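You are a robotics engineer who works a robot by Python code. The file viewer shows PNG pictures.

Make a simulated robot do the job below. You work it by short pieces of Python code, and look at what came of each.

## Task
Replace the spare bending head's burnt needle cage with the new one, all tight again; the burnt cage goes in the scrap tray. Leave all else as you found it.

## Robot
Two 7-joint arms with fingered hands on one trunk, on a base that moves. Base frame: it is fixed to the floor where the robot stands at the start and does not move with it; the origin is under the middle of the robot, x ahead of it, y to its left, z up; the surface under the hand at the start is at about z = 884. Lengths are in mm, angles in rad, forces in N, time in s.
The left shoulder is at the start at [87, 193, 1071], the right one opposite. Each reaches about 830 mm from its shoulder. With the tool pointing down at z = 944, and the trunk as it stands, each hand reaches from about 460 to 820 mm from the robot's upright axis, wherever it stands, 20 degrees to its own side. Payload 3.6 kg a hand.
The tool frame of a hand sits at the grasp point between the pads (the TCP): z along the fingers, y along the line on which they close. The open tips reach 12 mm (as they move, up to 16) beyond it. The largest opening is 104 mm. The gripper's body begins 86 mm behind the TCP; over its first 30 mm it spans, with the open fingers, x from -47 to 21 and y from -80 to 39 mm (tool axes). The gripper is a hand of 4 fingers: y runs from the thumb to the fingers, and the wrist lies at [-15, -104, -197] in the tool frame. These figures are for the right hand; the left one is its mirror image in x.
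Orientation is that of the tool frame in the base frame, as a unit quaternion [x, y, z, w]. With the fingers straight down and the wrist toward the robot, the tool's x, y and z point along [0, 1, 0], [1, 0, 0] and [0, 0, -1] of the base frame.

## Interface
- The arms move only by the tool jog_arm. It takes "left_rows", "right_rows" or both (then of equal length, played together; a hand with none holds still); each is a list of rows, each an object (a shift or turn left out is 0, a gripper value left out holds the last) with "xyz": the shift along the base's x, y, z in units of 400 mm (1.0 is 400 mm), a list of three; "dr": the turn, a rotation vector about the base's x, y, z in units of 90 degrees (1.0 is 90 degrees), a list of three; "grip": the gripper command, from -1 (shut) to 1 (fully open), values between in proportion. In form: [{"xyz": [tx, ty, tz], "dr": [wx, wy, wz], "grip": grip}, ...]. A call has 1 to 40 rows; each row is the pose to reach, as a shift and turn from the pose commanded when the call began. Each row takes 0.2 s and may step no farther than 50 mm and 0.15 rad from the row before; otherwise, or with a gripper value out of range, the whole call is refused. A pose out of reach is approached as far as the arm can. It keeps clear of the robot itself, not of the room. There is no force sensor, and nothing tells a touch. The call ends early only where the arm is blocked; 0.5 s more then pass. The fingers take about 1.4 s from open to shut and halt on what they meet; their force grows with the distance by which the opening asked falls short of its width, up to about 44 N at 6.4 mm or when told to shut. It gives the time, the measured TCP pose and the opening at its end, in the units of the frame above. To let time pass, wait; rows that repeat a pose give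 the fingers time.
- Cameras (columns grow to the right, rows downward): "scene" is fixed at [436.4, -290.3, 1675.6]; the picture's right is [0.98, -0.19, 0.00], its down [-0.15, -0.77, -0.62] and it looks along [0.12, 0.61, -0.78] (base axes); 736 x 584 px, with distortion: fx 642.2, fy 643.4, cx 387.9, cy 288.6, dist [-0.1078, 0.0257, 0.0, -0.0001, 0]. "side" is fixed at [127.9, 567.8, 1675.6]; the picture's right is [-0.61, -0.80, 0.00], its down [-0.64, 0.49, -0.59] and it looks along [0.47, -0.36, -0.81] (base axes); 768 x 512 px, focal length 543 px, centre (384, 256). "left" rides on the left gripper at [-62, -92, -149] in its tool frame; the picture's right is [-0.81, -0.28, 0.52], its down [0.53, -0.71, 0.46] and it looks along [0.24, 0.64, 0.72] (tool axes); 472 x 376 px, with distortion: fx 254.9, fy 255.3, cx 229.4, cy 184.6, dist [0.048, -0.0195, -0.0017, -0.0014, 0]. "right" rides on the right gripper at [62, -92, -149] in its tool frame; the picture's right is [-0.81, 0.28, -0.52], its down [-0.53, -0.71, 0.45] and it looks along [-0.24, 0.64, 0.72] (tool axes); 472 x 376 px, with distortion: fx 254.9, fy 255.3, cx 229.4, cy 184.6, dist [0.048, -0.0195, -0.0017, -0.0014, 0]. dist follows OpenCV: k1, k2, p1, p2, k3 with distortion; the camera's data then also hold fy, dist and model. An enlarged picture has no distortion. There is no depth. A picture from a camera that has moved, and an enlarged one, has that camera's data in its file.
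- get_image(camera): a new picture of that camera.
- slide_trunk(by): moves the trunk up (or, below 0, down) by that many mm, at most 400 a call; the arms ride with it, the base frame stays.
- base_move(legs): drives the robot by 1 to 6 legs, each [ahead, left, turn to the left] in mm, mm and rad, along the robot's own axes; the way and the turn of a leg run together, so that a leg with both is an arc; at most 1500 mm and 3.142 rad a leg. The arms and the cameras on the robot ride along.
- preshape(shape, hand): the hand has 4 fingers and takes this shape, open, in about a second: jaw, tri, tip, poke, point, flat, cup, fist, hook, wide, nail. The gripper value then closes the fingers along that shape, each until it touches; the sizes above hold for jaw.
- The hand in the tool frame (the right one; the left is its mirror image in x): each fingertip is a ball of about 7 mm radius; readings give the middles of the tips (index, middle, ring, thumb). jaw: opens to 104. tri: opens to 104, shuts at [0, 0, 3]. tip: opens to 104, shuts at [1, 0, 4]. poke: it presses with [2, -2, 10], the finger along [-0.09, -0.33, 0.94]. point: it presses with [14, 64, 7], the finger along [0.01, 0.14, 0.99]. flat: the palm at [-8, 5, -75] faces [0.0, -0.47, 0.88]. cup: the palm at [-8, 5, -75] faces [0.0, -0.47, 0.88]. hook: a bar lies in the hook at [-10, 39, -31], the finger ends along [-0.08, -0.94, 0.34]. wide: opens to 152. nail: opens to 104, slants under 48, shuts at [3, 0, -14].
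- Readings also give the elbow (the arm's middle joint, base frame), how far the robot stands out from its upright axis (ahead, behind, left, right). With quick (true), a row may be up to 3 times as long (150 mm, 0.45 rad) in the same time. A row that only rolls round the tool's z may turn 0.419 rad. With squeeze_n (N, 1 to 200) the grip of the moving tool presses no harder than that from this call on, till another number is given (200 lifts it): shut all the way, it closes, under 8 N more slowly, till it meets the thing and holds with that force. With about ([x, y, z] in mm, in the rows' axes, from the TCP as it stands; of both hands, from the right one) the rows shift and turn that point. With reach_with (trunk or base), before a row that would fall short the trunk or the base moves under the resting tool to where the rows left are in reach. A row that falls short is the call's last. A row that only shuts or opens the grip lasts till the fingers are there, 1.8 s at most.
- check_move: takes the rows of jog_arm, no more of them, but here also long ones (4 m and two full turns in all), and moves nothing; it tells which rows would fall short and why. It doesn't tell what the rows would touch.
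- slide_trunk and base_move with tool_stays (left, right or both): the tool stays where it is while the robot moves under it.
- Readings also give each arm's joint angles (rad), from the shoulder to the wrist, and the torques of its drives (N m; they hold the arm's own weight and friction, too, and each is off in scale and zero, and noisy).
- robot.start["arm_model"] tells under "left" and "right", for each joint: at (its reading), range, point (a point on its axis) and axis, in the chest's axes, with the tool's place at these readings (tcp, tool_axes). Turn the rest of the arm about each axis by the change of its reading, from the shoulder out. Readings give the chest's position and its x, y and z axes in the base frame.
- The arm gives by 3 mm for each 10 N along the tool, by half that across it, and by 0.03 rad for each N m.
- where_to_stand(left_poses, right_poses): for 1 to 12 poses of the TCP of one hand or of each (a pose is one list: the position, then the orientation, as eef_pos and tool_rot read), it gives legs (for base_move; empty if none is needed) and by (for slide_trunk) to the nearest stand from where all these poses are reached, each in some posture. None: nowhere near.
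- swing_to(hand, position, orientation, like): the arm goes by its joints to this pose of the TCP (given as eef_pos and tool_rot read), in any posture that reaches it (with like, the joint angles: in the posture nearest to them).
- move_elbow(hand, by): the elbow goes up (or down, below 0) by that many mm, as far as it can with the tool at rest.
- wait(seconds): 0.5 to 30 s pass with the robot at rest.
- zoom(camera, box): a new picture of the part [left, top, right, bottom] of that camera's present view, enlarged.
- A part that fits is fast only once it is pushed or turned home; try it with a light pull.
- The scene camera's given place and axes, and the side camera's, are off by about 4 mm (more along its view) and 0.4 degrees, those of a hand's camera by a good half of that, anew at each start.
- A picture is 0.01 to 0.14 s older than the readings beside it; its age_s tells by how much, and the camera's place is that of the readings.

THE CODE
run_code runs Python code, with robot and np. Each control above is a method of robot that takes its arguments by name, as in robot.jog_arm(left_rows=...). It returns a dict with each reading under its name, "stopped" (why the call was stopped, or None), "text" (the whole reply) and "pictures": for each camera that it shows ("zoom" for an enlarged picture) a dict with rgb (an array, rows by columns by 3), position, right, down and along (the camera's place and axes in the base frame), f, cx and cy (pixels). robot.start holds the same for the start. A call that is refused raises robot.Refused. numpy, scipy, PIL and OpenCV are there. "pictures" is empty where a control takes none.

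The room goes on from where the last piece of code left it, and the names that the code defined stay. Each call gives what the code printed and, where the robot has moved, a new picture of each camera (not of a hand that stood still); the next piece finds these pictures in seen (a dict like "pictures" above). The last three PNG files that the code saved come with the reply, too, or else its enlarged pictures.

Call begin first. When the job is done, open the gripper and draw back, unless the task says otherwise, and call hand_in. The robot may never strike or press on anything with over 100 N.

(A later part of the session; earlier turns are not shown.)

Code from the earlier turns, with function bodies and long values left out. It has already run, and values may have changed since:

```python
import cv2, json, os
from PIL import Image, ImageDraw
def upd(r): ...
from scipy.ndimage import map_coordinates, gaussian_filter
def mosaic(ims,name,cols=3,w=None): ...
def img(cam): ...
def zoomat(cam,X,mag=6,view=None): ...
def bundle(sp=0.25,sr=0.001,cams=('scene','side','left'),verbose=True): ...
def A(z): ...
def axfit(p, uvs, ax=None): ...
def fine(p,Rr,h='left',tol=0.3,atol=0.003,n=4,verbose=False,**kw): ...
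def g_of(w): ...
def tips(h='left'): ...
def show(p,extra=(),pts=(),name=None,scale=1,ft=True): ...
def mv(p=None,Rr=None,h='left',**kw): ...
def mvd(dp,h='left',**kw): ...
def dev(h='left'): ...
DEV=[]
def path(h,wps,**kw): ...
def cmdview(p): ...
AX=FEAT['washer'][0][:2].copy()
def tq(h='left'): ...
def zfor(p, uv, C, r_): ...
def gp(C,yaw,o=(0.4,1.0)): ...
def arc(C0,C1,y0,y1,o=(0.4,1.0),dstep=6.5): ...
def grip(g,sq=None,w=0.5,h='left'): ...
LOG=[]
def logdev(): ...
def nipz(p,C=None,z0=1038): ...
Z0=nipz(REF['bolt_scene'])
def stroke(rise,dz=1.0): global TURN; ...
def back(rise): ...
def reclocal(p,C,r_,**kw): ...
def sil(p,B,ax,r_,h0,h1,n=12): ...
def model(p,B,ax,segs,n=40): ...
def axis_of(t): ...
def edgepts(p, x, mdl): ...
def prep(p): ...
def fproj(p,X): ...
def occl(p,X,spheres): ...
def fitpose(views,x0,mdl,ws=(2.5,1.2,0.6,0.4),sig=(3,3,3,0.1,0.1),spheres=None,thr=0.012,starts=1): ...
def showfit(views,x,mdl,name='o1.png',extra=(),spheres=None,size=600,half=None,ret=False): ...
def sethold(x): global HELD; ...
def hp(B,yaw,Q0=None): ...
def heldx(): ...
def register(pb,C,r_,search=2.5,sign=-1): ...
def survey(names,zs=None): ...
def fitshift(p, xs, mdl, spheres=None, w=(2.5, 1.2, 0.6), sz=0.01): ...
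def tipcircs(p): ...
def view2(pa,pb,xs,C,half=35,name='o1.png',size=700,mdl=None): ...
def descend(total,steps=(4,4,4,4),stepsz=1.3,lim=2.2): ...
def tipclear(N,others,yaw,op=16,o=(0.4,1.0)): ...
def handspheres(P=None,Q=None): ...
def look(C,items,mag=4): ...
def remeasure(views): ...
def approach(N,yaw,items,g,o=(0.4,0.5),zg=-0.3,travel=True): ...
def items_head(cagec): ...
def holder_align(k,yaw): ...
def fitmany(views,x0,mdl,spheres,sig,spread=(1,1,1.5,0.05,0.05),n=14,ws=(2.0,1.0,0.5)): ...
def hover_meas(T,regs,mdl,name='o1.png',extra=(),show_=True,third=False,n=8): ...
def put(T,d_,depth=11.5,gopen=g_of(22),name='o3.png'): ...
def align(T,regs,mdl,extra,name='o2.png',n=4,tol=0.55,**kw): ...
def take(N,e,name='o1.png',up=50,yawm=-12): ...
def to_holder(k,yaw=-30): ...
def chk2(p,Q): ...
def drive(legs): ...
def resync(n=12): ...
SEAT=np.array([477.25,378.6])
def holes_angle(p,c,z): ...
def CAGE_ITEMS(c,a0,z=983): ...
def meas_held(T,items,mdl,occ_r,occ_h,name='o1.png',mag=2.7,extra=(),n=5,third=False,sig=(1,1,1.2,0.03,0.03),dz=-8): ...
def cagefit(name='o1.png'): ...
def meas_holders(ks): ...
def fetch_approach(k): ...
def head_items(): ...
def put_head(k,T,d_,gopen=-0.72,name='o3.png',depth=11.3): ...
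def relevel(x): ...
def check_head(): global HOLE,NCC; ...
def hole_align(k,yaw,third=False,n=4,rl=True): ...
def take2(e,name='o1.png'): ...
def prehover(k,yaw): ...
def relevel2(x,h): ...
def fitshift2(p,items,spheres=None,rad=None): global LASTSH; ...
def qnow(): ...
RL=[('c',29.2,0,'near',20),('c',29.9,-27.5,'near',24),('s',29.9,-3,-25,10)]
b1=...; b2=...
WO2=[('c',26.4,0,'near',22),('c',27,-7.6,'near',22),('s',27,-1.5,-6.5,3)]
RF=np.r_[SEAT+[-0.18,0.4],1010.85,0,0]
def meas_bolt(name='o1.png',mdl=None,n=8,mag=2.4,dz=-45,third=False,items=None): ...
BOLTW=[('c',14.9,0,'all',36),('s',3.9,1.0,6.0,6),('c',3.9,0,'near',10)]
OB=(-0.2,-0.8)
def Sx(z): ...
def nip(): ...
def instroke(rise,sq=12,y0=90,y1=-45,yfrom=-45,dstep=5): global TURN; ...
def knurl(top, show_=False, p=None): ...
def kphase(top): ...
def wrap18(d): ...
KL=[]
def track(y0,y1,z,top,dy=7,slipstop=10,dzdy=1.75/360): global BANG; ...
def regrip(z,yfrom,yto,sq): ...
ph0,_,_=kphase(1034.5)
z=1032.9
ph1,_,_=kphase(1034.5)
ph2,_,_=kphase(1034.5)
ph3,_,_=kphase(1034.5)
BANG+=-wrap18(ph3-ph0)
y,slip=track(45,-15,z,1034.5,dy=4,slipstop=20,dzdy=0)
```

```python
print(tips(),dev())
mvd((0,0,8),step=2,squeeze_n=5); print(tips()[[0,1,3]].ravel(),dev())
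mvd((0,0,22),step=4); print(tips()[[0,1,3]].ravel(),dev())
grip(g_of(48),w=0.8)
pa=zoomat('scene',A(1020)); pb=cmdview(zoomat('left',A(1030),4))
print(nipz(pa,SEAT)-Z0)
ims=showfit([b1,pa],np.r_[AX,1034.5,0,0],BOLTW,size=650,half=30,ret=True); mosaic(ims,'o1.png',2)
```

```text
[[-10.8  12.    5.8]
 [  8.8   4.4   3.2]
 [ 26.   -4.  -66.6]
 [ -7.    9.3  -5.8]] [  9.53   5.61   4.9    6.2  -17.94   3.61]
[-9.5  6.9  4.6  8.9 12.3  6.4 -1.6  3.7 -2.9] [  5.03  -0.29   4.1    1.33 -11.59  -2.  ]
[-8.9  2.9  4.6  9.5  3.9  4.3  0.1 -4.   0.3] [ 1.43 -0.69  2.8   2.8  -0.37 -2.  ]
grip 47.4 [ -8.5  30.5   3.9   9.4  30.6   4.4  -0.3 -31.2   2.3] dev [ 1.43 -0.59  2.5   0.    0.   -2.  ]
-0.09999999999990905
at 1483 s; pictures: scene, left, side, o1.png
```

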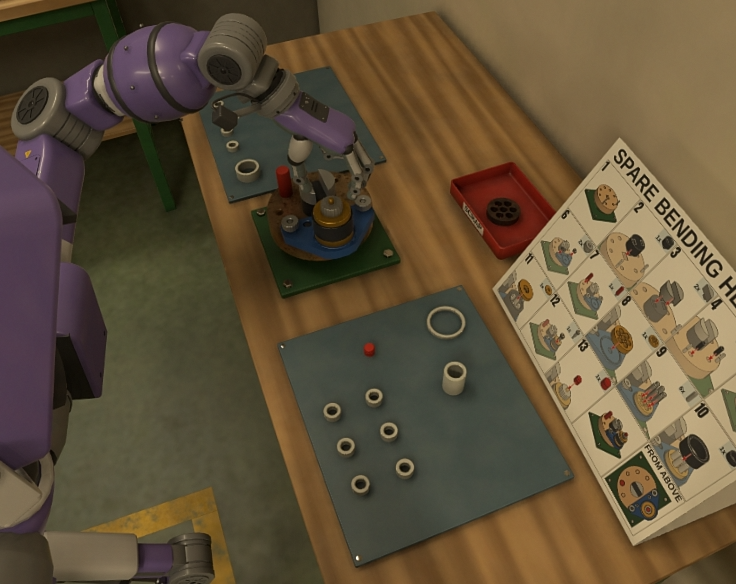

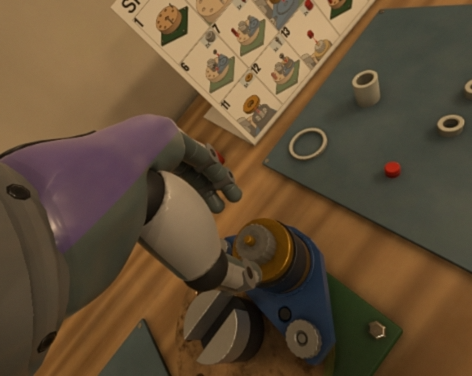

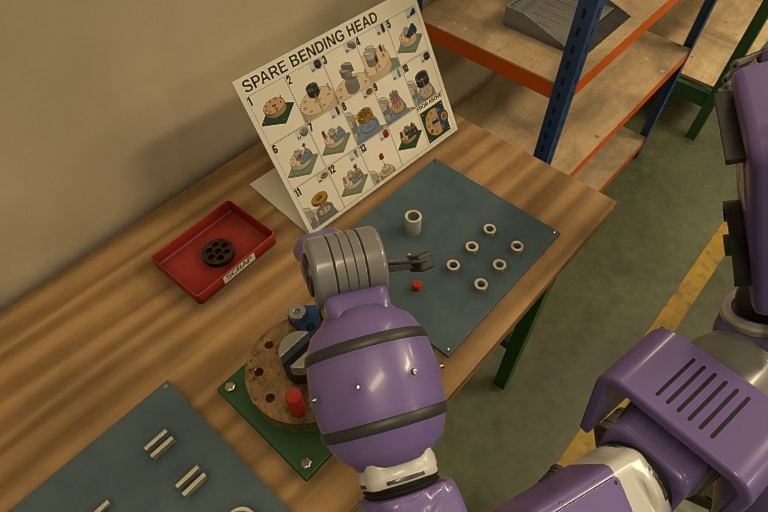

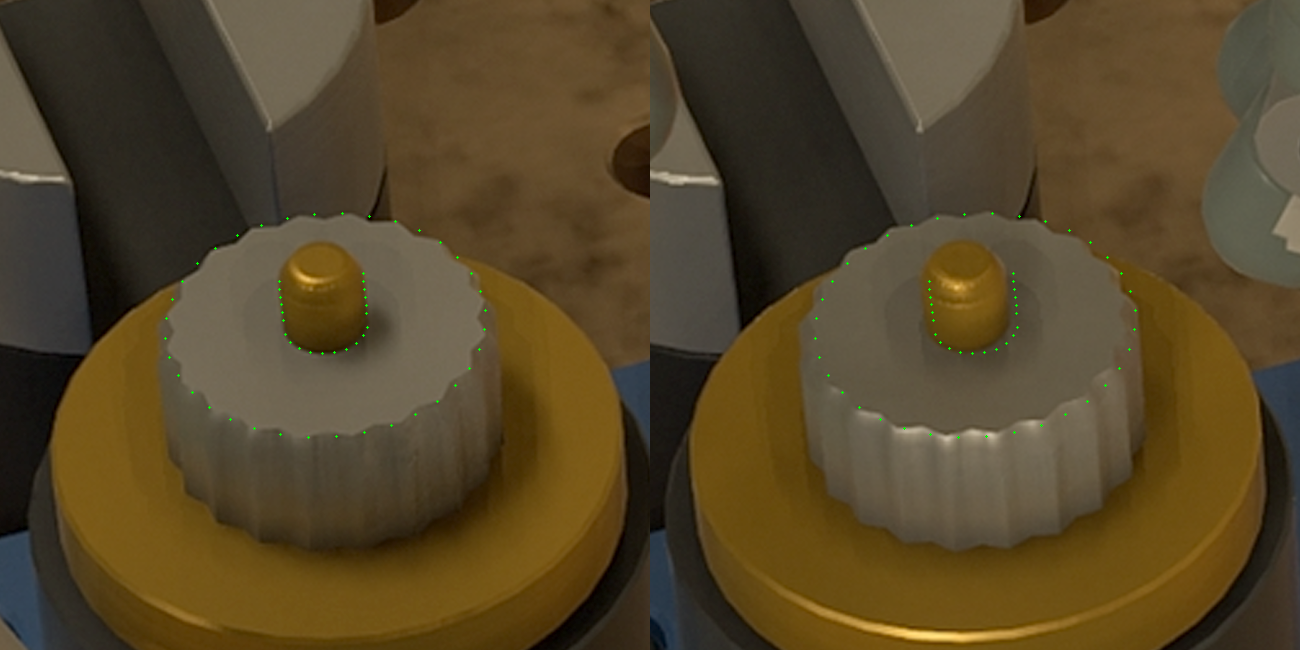

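```python
def kphase2(p,top=1034.5,C=None,lo=-60,hi=60,hs=None,ret=False):
    C=SEAT if C is None else C
    x,q=fitpose([p],np.r_[C,top,0,0],BOLTW,spheres=hs,sig=(2,2,0.01,0.001,0.001),ws=(2,1,0.5),starts=4)
    v=p['_o'][:2]-x[:2]; a0=np.degrees(np.arctan2(v[1],v[0]))
    a=np.arange(lo,hi,0.5)+a0; rs=np.arange(12.5,17.01,0.1)
    X=np.array([[x[0]+r_*np.cos(np.radians(t)),x[1]+r_*np.sin(np.radians(t)),top] for r_ in rs for t in a])
    u,_=fproj(p,X); G=map_coordinates(p['rgb'].astype(float).mean(-1),[u[:,1],u[:,0]],order=1).reshape(len(rs),len(a))
    Gs=gaussian_filter(G,(1,1)); g=np.gradient(Gs,axis=0)[12:36]; w=np.abs(g)**3
    rr=(w*np.arange(12,36)[:,None]).sum(0)/w.sum(0)*0.1+12.5
    Mx=np.c_[np.cos(np.radians(20*a)),np.sin(np.radians(20*a)),np.ones(len(a)),a-a.mean(),(a-a.mean())**2]
    c=np.linalg.lstsq(Mx,rr,rcond=None)[0]
    out=(round(np.degrees(np.arctan2(c[1],c[0]))/20,1),round(np.hypot(c[0],c[1]),2),np.round(x[:2]-SEAT,2))
    if ret:
        im=cv2.resize(np.clip((G-G.min())/(np.ptp(G))*255,0,255).astype(np.uint8),(1200,200)); return out,np.dstack([im]*3)
    return out
ims=[]
for nm,p_,C in(('start scene',b1,AX),('now scene',pa,SEAT),('start side',b2,AX),('now hand',pb,SEAT)):
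    o,im=kphase2(p_,C=C,ret=True,lo=(-2 if 'hand' in nm else -60),hi=(70 if 'hand' in nm else 60)); print(nm,o); ims.append(im)
Image.fromarray(np.vstack(ims)).save('o1.png')
```

```text
start scene (np.float64(1.6), np.float64(0.36), array([ 0.51, -0.49]))
now scene (np.float64(2.9), np.float64(0.34), array([-0.29, -0.13]))
start side (np.float64(1.7), np.float64(0.36), array([ 0.74, -0.57]))
now hand (np.float64(2.0), np.float64(0.36), array([-0.44, -0.77]))
at 1483 s; pictures: o1.png
```

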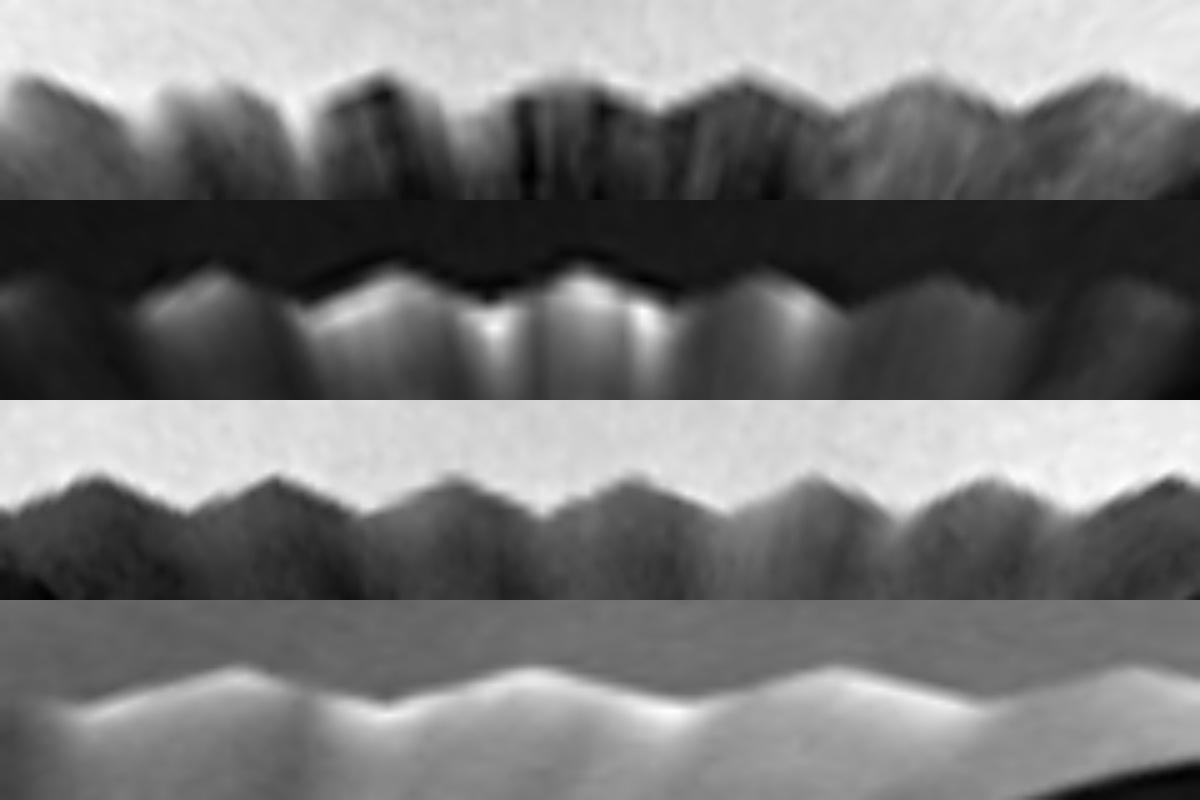

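```python
mv(*gp(Sx(1062),15,OB),step=4,astep=0.08)
resync(18)
upd(robot.wait(seconds=0.5))
# height and place of the hand from the pictures
pa=zoomat('scene',A(1040),5); pb=cmdview(zoomat('left',A(1020),2.5)); hs=handspheres()
x,q=fitpose([pa],np.r_[SEAT,1034.5,0,0],BOLTW,spheres=hs,sig=(2,2,0.01,0.001,0.001),ws=(2,1,0.5),starts=4); print('bolt',x[:2]-SEAT,q); BT=x.copy()
xw,q=fitpose([pa],np.r_[SEAT,1019.1,0,0],WO2,spheres=hs,sig=(2,2,0.01,0.001,0.001),ws=(2,1,0.5),starts=4); print('washer',xw[:2]-SEAT,q)
FSRAD=2.5
pa,pb,e=look(A(1025),[(BT,BOLTW),(xw,WO2),(RF,RL)],mag=2.5)
view2(pa,pb,[BT],A(1045),half=50,size=650,mdl=BOLTW)
```

```text
resync [ 0.39 -0.32  1.67] [ 2.31 -4.29  3.61] [0.74 0.72 0.83]
bolt [-0.32 -0.11] [(47, 58)]
washer [-0.55  0.22] [(44, 50)]
hand off its command by [-0.75  0.25] 0.297 153 dev [-0.16 -0.98 -0.57]
at 1495 s; pictures: scene, left, side, o1.png
```

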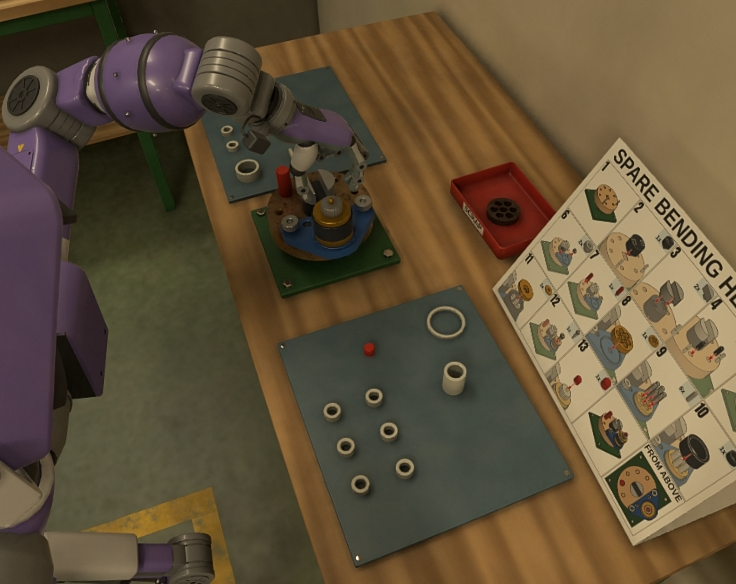

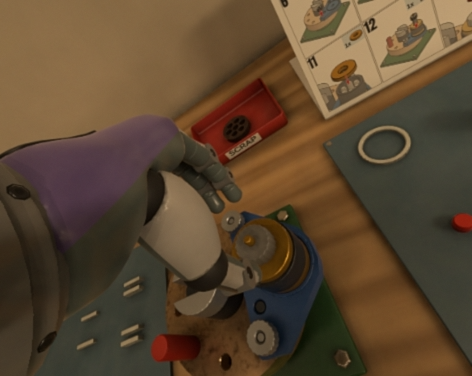

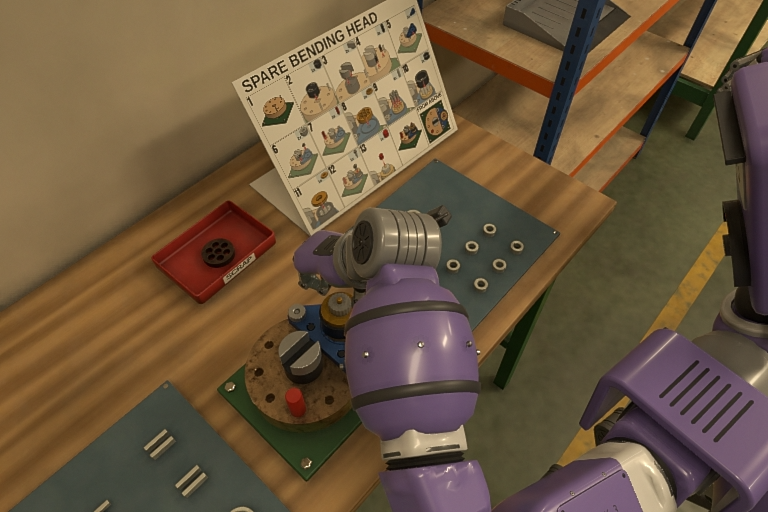

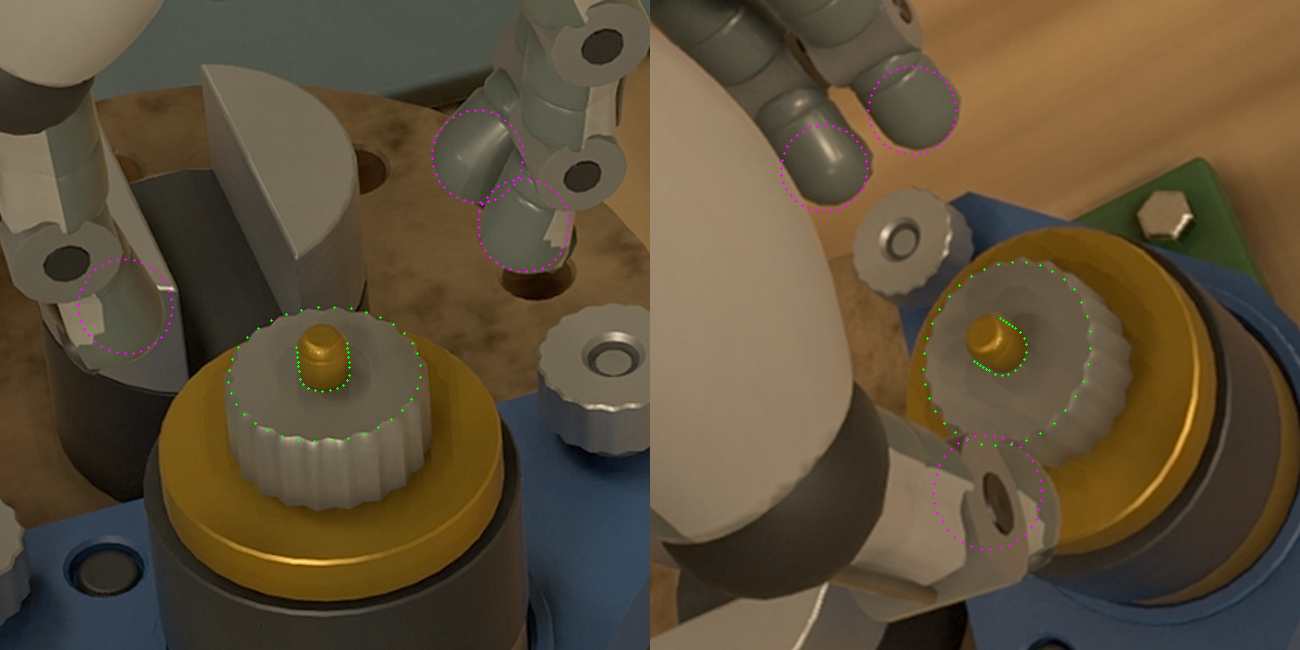

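```python
CS=BT[:2]+[0.3,0]
z=1031.5
mv(*gp(Sx(1040),15,OB),step=4); mv(*gp(Sx(z),15,OB),step=1.5); print(dev())
def sph():
    p_=zoomat('scene',A(1025)); return kphase2(p_,lo=-35,hi=30,hs=handspheres()),p_
upd(robot.wait(seconds=0.5)); print('open',sph()[0])
grip(-1,28,w=0.8); print('gripped',sph()[0])
y=15; ims=[]
for i in range(10):
    y-=3; path('left',[gp(Sx(z),y,OB)],astep=0.04); upd(robot.wait(seconds=0.5))
    o,p_=sph(); t=tips(); d=dev(); print(y,o,'dev',d,t[[0,1,3]].ravel())
    if np.hypot(*d[:2])>4 or t[3,2]<0.5 or t[3,1]>-17.5 or abs(t[3,0])>5 or t[0,0]<-14.5 or d[2]>2.8: print('stop'); break
mosaic([p_['rgb']],'o1.png',1)
```

```text
[ 0.65  0.21 -0.7   3.17 -2.44 -6.42]
open (np.float64(2.6), np.float64(0.37), array([-0.25, -0.01]))
grip 27.4 [ -9.1  22.6   4.5   9.   27.9   4.2   0.  -24.6   2.8] dev [ 1.95 -0.39  1.    3.17 -2.44 -6.42]
gripped (np.float64(2.5), np.float64(0.37), array([-0.21,  0.01]))
12 (np.float64(2.7), np.float64(0.37), array([-0.28, -0.1 ])) dev [ 1.93 -0.45  1.    5.63  0.59  3.13] [ -9.   23.4   3.5   9.8  27.2   3.8   0.  -24.6   2.8]
9 (np.float64(2.6), np.float64(0.37), array([-0.25, -0.02])) dev [ 1.91 -0.01  1.    5.86 -2.38  4.27] [-10.   22.2   4.    9.2  27.4   4.6   0.  -24.6   2.8]
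6 (np.float64(2.6), np.float64(0.37), array([-0.23,  0.01])) dev [ 1.6  -0.77  1.   -1.19 -4.31 -1.49] [ -9.6  24.3   4.4  10.1  26.3   5.8   1.8 -24.8   3.1]
3 (np.float64(2.5), np.float64(0.37), array([-0.23, -0.  ])) dev [ 1.58 -0.43  1.    1.52 -4.2   4.2 ] [ -9.6  24.3   4.4  10.1  26.3   5.8  -0.3 -25.1   3. ]
0 (np.float64(2.7), np.float64(0.37), array([-0.27, -0.01])) dev [ 1.57 -0.69  1.    4.24 -4.24  2.83] [-10.3  23.4   4.1  10.6  27.2   5.7   0.6 -24.1   3.2]
-3 (np.float64(2.6), np.float64(0.37), array([-0.24,  0.02])) dev [ 1.56 -0.25  1.2   2.83 -0.07  1.45] [-10.2  23.6   4.2   9.9  27.2   5.1   0.1 -25.4   3.1]
-6 (np.float64(2.6), np.float64(0.37), array([-0.23, -0.02])) dev [ 0.26  0.6  -0.3   5.35 -5.95 -0.  ] [ -8.8  23.9   3.3   9.9  27.2   5.1   0.1 -25.4   3.1]
-9 (np.float64(2.5), np.float64(0.37), array([-0.22,  0.  ])) dev [ 0.55  0.64 -0.3   4.12 -1.74  1.37] [-10.4  22.4   4.3   9.9  27.2   5.1   0.1 -25.4   3.1]
-12 (np.float64(2.5), np.float64(0.37), array([-0.21, -0.01])) dev [ 0.45  0.98 -0.2   3.48 -7.48  6.87] [-10.3  23.5   3.7   8.6  26.3   5.   -0.3 -24.6   1.9]
-15 (np.float64(2.4), np.float64(0.37), array([-0.19, -0.09])) dev [ 0.65  1.13 -0.3   3.65 -4.76  0.81] [-10.3  23.5   3.7   8.6  26.3   5.    0.8 -24.6   2.3]
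at 1514 s; pictures: scene, left, side, o1.png
```

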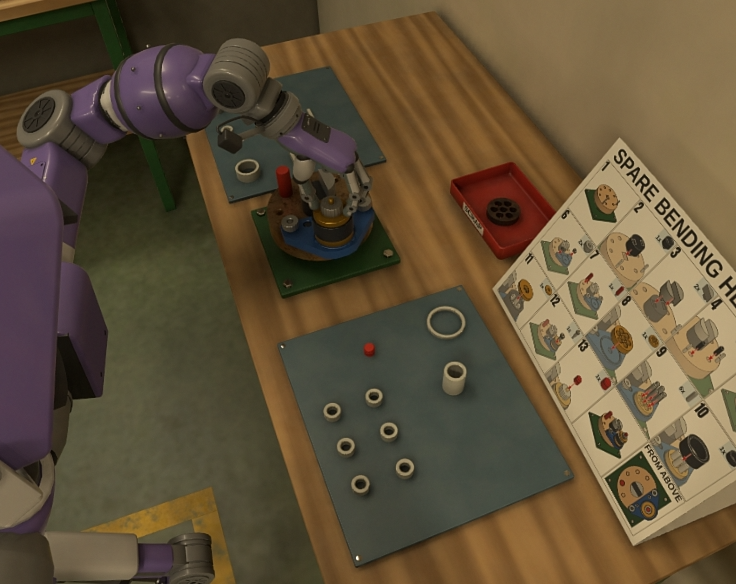

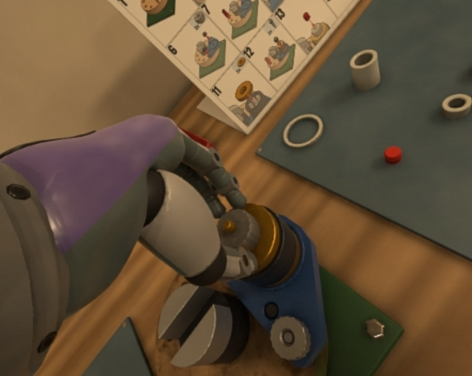

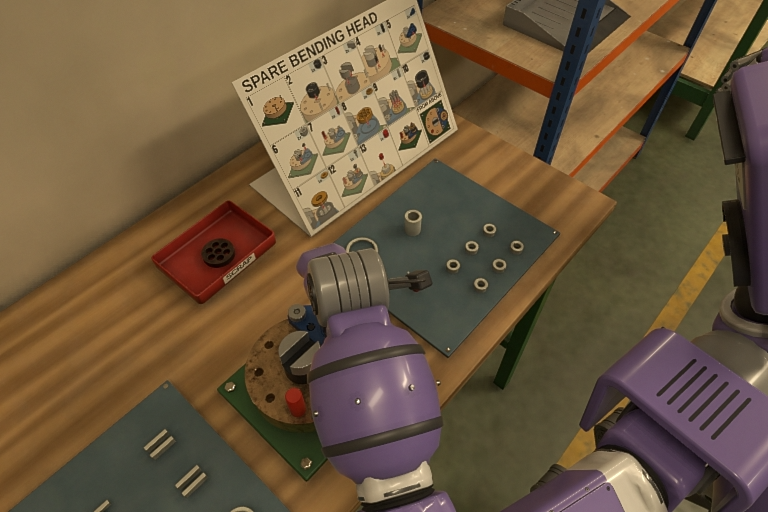

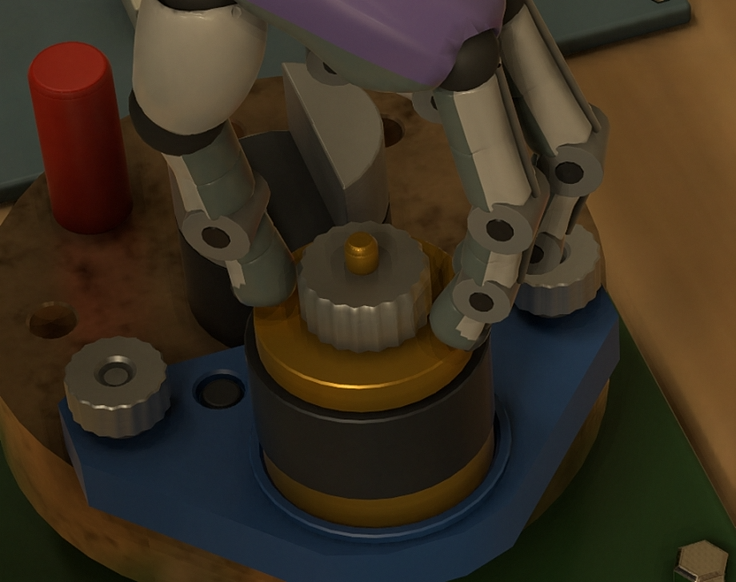

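```python
grip(g_of(48),w=0.3)
mvd((0,0,4),step=2)
z=1032.9
path('left',arc(Sx(z+2),Sx(z+2),y,15,o=OB,dstep=5)); mv(*gp(Sx(z),15,OB),step=1); print(dev())
grip(-1,28,w=0.8); print('gripped',sph()[0])
t=tips(); y=15
if t[0,1]<20 and t[1,1]<20 and t[3,1]>-23.5:
    for i in range(10):
        y-=3; path('left',[gp(Sx(z),y,OB)],astep=0.04); upd(robot.wait(seconds=0.5))
        o,p_=sph(); t=tips(); d=dev(); print(y,o,'dev',d,t[[0,1,3]].ravel())
        if np.hypot(*d[:2])>4 or t[3,2]<0.5 or t[3,1]>-17.5 or abs(t[3,0])>5 or t[0,0]<-14.5 or d[2]>2.8: print('stop'); break
else: print('not on the head'); p_=sph()[1]
mosaic([p_['rgb']],'o1.png',1)
```

```text
Traceback (most recent call last):
  File "code163", line 1, in <module>
    grip(g_of(48),w=0.3)
    ~~~~^^^^^^^^^^^^^^^^
  File "code32", line 5, in grip
    if w: upd(robot.wait(seconds=w))
              ~~~~~~~~~~^^^^^^^^^^^
Refused: 0.3 is not a number from 0.5 to 30
at 1515 s; pictures: scene, left, side
```

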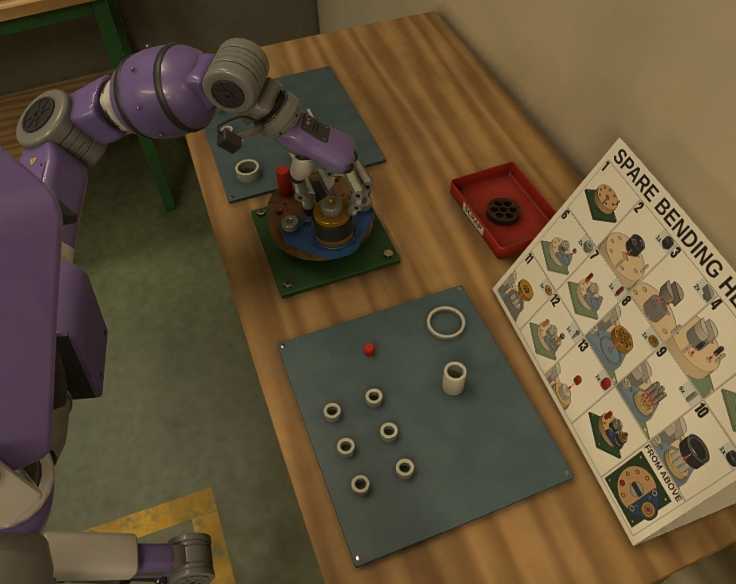

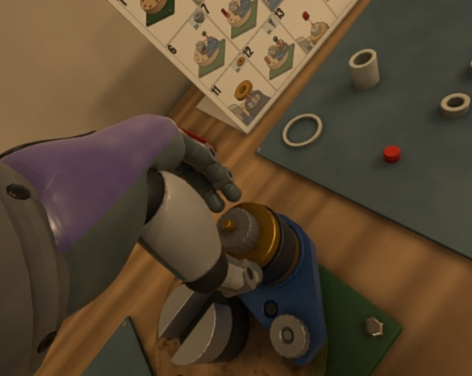

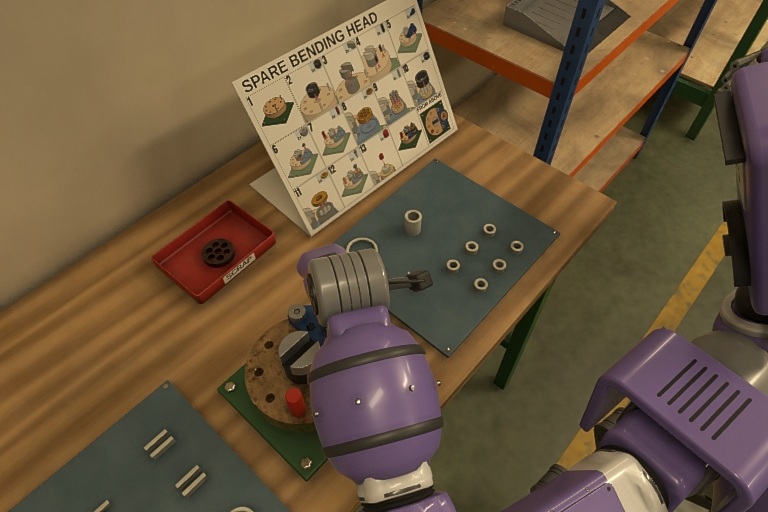

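```python
mvd((0,0,4),step=2)
z=1032.9
path('left',arc(Sx(z+2),Sx(z+2),y,15,o=OB,dstep=5)); mv(*gp(Sx(z),15,OB),step=1); print(dev())
grip(-1,28,w=0.8); print('gripped',sph()[0])
t=tips(); y=15
if t[0,1]<20 and t[1,1]<20 and t[3,1]>-23.5:
    for i in range(10):
        y-=3; path('left',[gp(Sx(z),y,OB)],astep=0.04); upd(robot.wait(seconds=0.5))
        o,p_=sph(); t=tips(); d=dev(); print(y,o,'dev',d,t[[0,1,3]].ravel())
        if np.hypot(*d[:2])>4 or t[3,2]<0.5 or t[3,1]>-17.5 or abs(t[3,0])>5 or t[0,0]<-14.5 or d[2]>2.8: print('stop'); break
else: print('not on the head'); p_=sph()[1]
mosaic([p_['rgb']],'o1.png',1)
```

```text
[ 0.85  0.01  0.    2.8   0.37 -5.2 ]
grip 20.6 [ -9.9  18.4   4.    8.7  16.5   2.7   0.4 -20.6   3.1] dev [ 0.55  0.41 -0.2   2.8   0.37 -0.81]
gripped (np.float64(2.7), np.float64(0.37), array([-0.28, -0.06]))
12 (np.float64(2.7), np.float64(0.37), array([-0.28, -0.02])) dev [ 0.43  1.85  0.    3.4  -5.33  5.94] [-10.1  18.9   4.    8.7  16.5   2.7  -1.  -20.3   2.8]
9 (np.float64(2.6), np.float64(0.37), array([-0.25, -0.03])) dev [ 0.21  2.19  0.    7.38 -3.68  5.8 ] [-10.1  18.9   4.    8.7  16.5   2.7  -1.4 -19.8   2.9]
6 (np.float64(2.6), np.float64(0.37), array([-0.26, -0.04])) dev [-0.5   2.63  0.    2.97 -2.68 11.3 ] [ -8.7  19.3   4.    8.7  16.5   2.7  -3.6 -20.4   2.6]
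3 (np.float64(0.9), np.float64(0.36), array([-0.24, -0.  ])) dev [-0.42  2.77 -0.1   5.8  -5.5  12.68] [ -8.7  19.3   4.    9.1  16.9   2.4  -2.5 -20.2   2.3]
0 (np.float64(-4.0), np.float64(0.36), array([-0.25, -0.01])) dev [-0.53  2.31 -0.1   2.83 -5.66 11.32] [ -8.7  19.3   4.    9.1  16.9   2.4   0.1 -20.3   1.9]
-3 (np.float64(-3.9), np.float64(0.36), array([-0.27, -0.11])) dev [ 0.16  1.45  0.4   5.65 -0.15 12.76] [ -6.8  18.6   4.6   9.1  16.9   2.4   0.9 -20.2   2.4]
-6 (np.float64(-4.0), np.float64(0.36), array([-0.25, -0.06])) dev [ 0.36  1.2   0.5   5.5  -3.12 15.61] [ -6.8  18.6   4.6   9.1  16.9   2.4   0.5 -19.6   3.3]
-9 (np.float64(-4.2), np.float64(0.37), array([-0.22, -0.04])) dev [  6.15   3.24   1.2    1.71 -14.32   7.01] [-11.2  12.6   4.3   6.5  12.9   4.9   8.7   9.3  -7.7]
stop
at 1530 s; pictures: scene, left, side, o1.png
```

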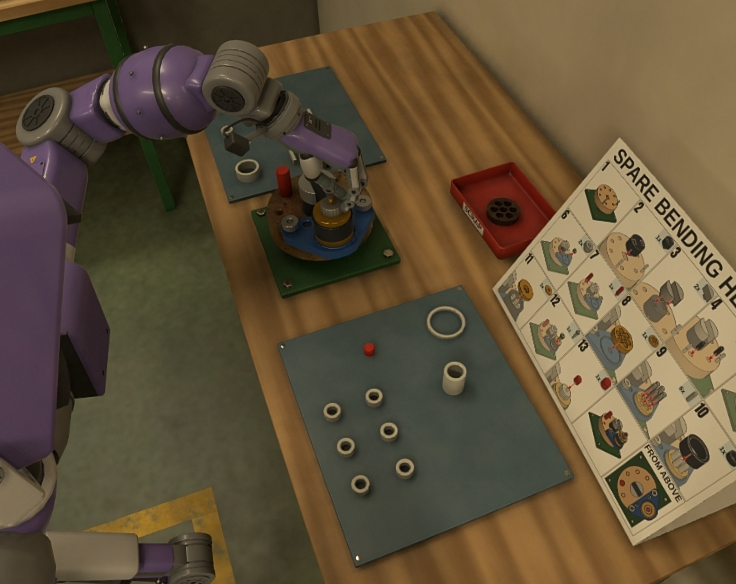

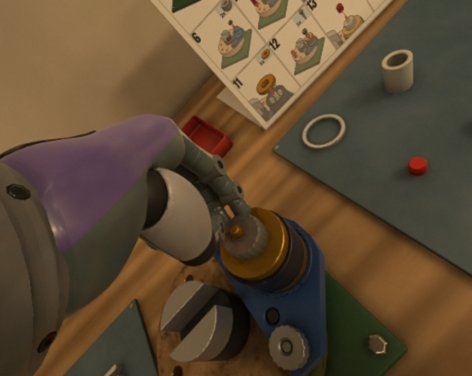

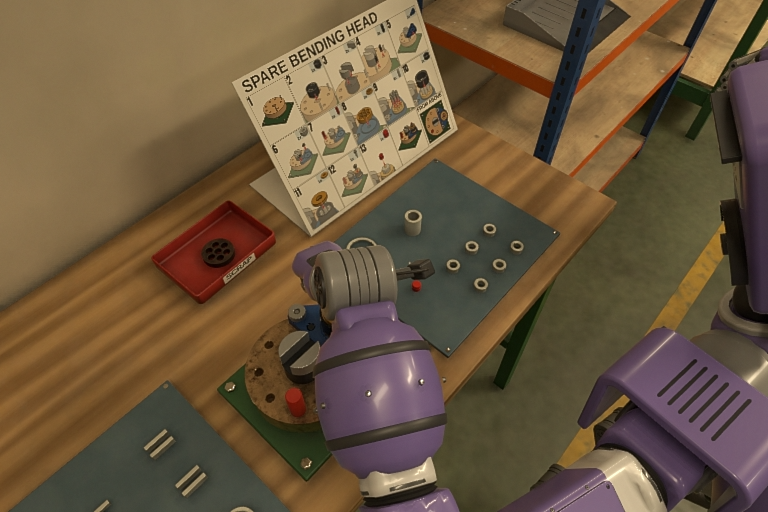

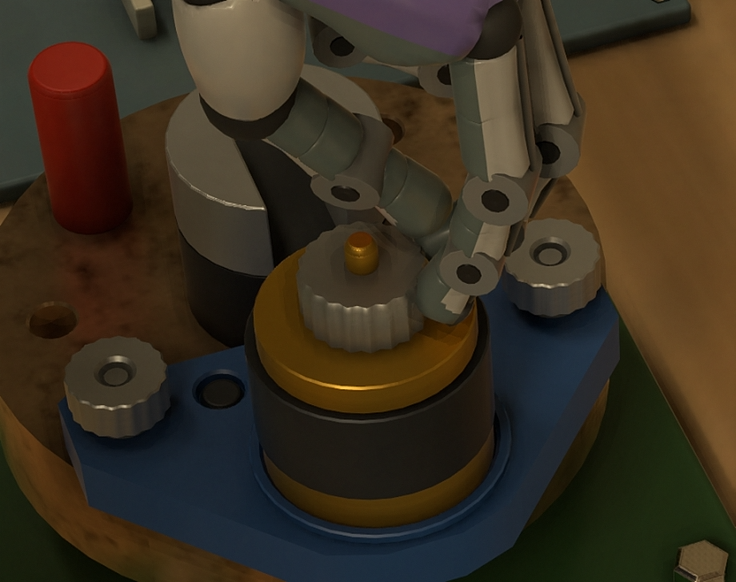

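```python
mvd((0,0,8),step=2,squeeze_n=5); print(tips()[[0,1,3]].ravel(),dev())
mvd((0,0,20),step=4); print(tips()[[0,1,3]].ravel(),dev())
grip(g_of(48),w=0.8)
o,p_=sph(); print(o,nipz(p_,SEAT)-Z0)
print(len(DEV),len(LOG))
for i,d in enumerate(DEV[:45]): print(i,np.round(d,1))
print(LOG[:3])
```

```text
[-9.6 13.   5.2  9.3 11.5  5.   4.4  2.9 -2.9] [  4.25   0.44   1.5    0.19 -15.62   4.19]
[-8.4  3.8  3.4  8.8  4.9  3.5  0.1 -5.2  3.5] [ 0.35 -0.06  0.9   4.12 -1.74  1.37]
grip 47.6 [ -9.1  30.4   4.5   8.9  31.2   3.6  -0.1 -32.7   2.7] dev [ 0.25 -0.06  0.8   1.3  -1.52  1.37]
(np.float64(-3.9), np.float64(0.36), array([-0.28, -0.16])) -0.20000000000004547
706 33
0 [0.4 0.  1.7 0.  0.  0. ]
1 [ 0.8  0.6 -0.3  0.   2.8  0. ]
2 [0.8 0.5 0.3 0.  0.  0. ]
3 [ 0.5  0.6 -2.6 -2.8  2.8  0. ]
4 [ 0.3  1.   0.3 -2.8  2.8  0. ]
5 [ 0.2  0.3 -0.5 -1.4  4.2  0. ]
6 [-0.  -1.8  0.2 -2.8  2.8  0. ]
7 [-0.7 -0.4 -0.2 -2.8  2.8  0. ]
8 [-0.4  1.4 -2.1 -1.4  4.2  0. ]
9 [-0.1 -0.3  0.8 -2.8  2.8  0. ]
10 [-0.8 -0.4  0.1 -2.8  2.8  0. ]
11 [-0.2 -1.   0.7 -2.8  2.8  0. ]
12 [-0.6 -0.5 -0.5 -1.4  1.4  0. ]
13 [-1.2 -1.8 -0.9 -2.8  2.8 -1.4]
14 [-0.3 -0.4  0.7  4.   2.  -0. ]
15 [-1.5  0.  -0.5  4.   2.  -0. ]
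16 [-0.2  0.5 -0.5  6.8  4.6 -0.2]
17 [-0.2 -0.1 -0.9  1.1  7.1 -9.8]
18 [-1.4 -2.3  0.7 -6.7  2.6 -3.6]
19 [ -0.6  -0.6   0.2  -3.1  -2.5 -10.6]
20 [ 0.6 -0.1  0.5 -8.4 -1.2  1.7]
21 [ 0.6 -1.2 -0.6 -1.5 -5.8 -7.6]
22 [ 0.6 -1.1 -0.5 -4.  -8.  -8. ]
23 [ 0.4 -0.1 -0.3  0.8  1.8 -0.5]
24 [-0.  -0.9  0.1  0.   5.7 -2.8]
25 [-0.   1.2  1.5  3.7  1.5 -3.2]
26 [-0.2  1.2  0.8  3.7  1.5 -1.4]
27 [  1.6  -0.1  -0.7  -4.  -12.   -4. ]
28 [ 2.3  0.5 -2.1 -2.  -6.   0. ]
29 [ 2.3  0.5  0.6 -2.  -6.   0. ]
30 [-1.2 -0.9 -0.9  0.   0.  -3.1]
31 [-0.4 -1.3 -0.6 -2.8 -2.8  2.8]
32 [ 0.5  0.1  1.6  0.8 -1.8 -5.8]
33 [ 0.2  0.1  2.1  0.   0.  -5.8]
34 [ 0.9  0.7  0.7 -0.  -8.  -4. ]
35 [ 0.8  0.7 -2.  -0.  -4.   0. ]
36 [ 0.8  0.6  0.5  4.  -6.  -2. ]
37 [-0.3 -1.2  0.2 -3.7  1.5 -0.5]
38 [ 0.1  0.2 -1.  -1.4  4.2  0. ]
39 [ 0.2 -0.3 -0.5  0.   0.  -4. ]
40 [ 0.1 -0.3 -0.5 -0.8  1.8 -1.4]
41 [ 2.6 -0.1 -0.3  2.  -6.   2. ]
42 [ 2.6  0.1 -2.8 -0.  -2.   2. ]
43 [ 2.6  0.1 -0.2  2.  -8.   4. ]
44 [-0.8  0.1  0.1  0.8  1.8 -0.5]
[array([   0.39,   -0.08,   -0.3 ,    0.77,    1.85,    0.49,   44.97,  477.31,  377.08, 1033.  ]), array([  -0.04,   -0.87,    0.1 ,    5.66,    0.  ,    2.83,   -0.16,  476.74,  377.67, 1033.  ]), array([  -0.05,    1.21,    1.5 ,    3.7 ,    1.53,    3.2 ,  -45.18,  476.75,  378.49, 1033.  ])]
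at 1534 s; pictures: scene, left, side, 2442_zoom.png
```

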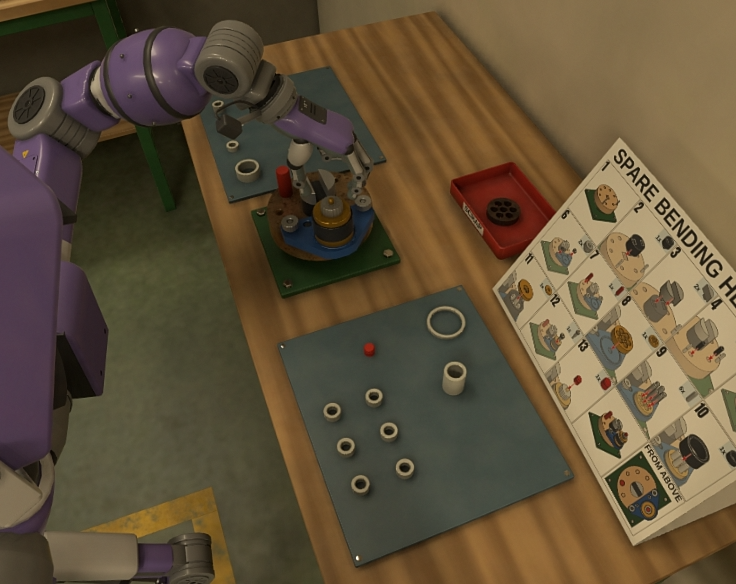

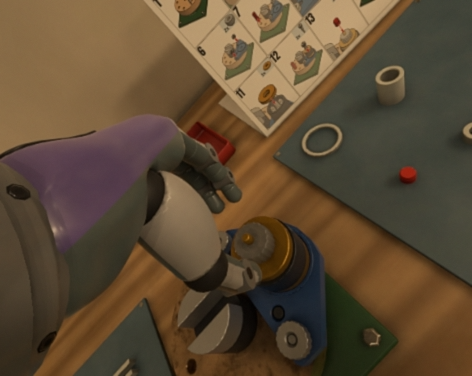

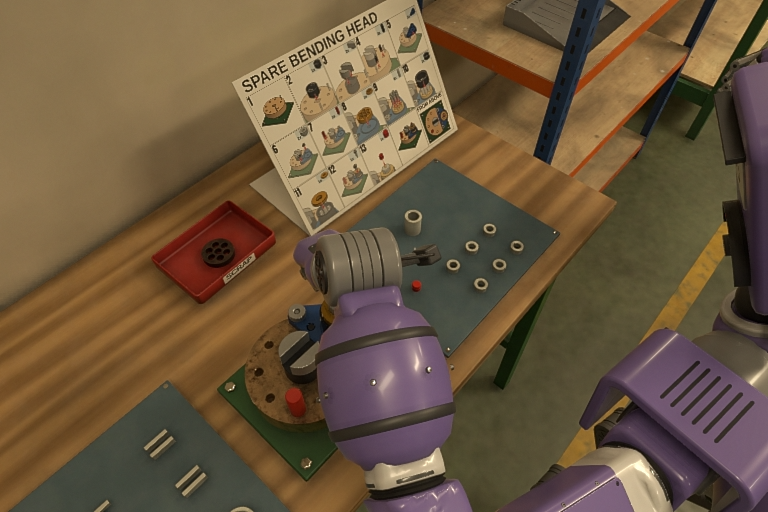

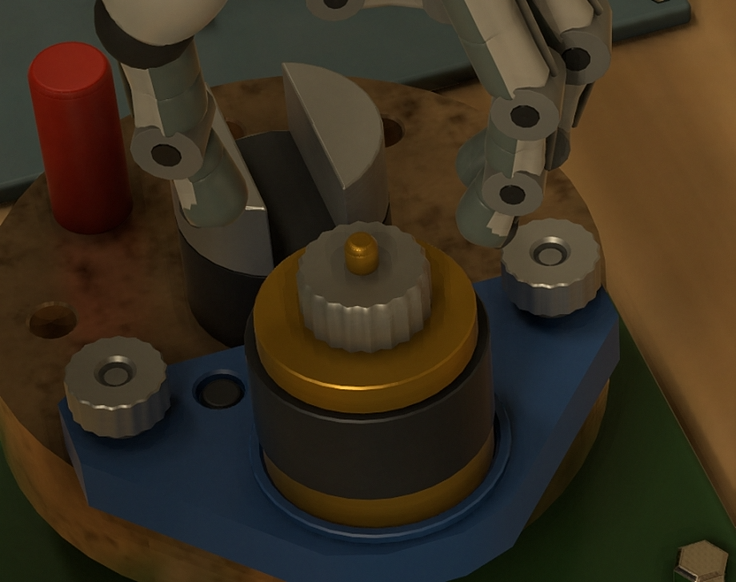

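```python
z=1032.8; OB2=(0.5,-0.8)
mv(*gp(Sx(1042),8,OB2),step=4,astep=0.08); mv(*gp(Sx(z),8,OB2),step=1.5)
phs=[sph()[0][0]]; print('start',phs)
for i in range(4):
    grip(-1,35,w=0.5); t=tips()
    if not (t[0,1]<20 and t[1,1]<20 and -23.5<t[3,1]<-17.5): print('bad grip'); grip(g_of(44)); break
    path('left',arc(Sx(z),Sx(z),8,-4,o=OB2,dstep=3),hold=1); t=tips(); d=dev(); o=sph()[0]; print(' loaded',o[:2],d,t[[0,1,3]].ravel())
    if t[3,1]>-15: print('slid'); break
    grip(g_of(44),w=0.5)
    path('left',arc(Sx(z),Sx(z),-4,8,o=OB2,dstep=4)); upd(robot.wait(seconds=0.5))
    o,p_=sph(); phs.append(o[0]); print('stroke',i,o,'advance',round(-wrap18(phs[-1]-phs[-2]),1))
    if len(phs)>2 and abs(wrap18(phs[-1]-phs[-3]))<0.6: break
mosaic([p_['rgb']],'o1.png',1)
```

```text
start [np.float64(-4.0)]
grip 19.8 [-10.6  18.    3.9   8.3  19.4   2.8   0.7 -18.9   2.6] dev [-0.69  1.2  -0.6   1.31  1.51  3.29]
 loaded (np.float64(-3.6), np.float64(0.38)) [-1.19  0.17  0.    4.19 -1.56  4.77] [-13.   15.5   3.2  12.9  17.1   3.3  -1.3 -17.8   2.7]
grip 44.4 [ -9.3  28.7   4.3   9.1  28.6   4.2   0.4 -30.2   3.4] dev [ 0.91 -0.63 -0.2   2.73 -2.93  0.48]
stroke 0 (np.float64(-4.0), np.float64(0.36), array([-0.25, -0.1 ])) advance -0.0
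grip 20.8 [ -8.1  17.6   3.6   7.6  18.5   3.4  -0.1 -21.4   2.9] dev [ 0.81 -0.3  -0.4   4.53 -3.94 -2.35]
 loaded (np.float64(-4.0), np.float64(0.36)) [-0.79 -0.63 -0.1   2.53 -8.58  1.95] [-11.4  15.8   2.9  11.9  16.2   5.1  -0.4 -20.1   2. ]
grip 44.2 [ -7.9  29.2   4.3   7.5  28.5   3.6   0.3 -30.5   3.2] dev [ 0.11  1.27  0.5   2.63 -5.75  1.95]
stroke 1 (np.float64(-4.0), np.float64(0.36), array([-0.26, -0.07])) advance -0.0
at 1552 s; pictures: scene, left, side, o1.png
```

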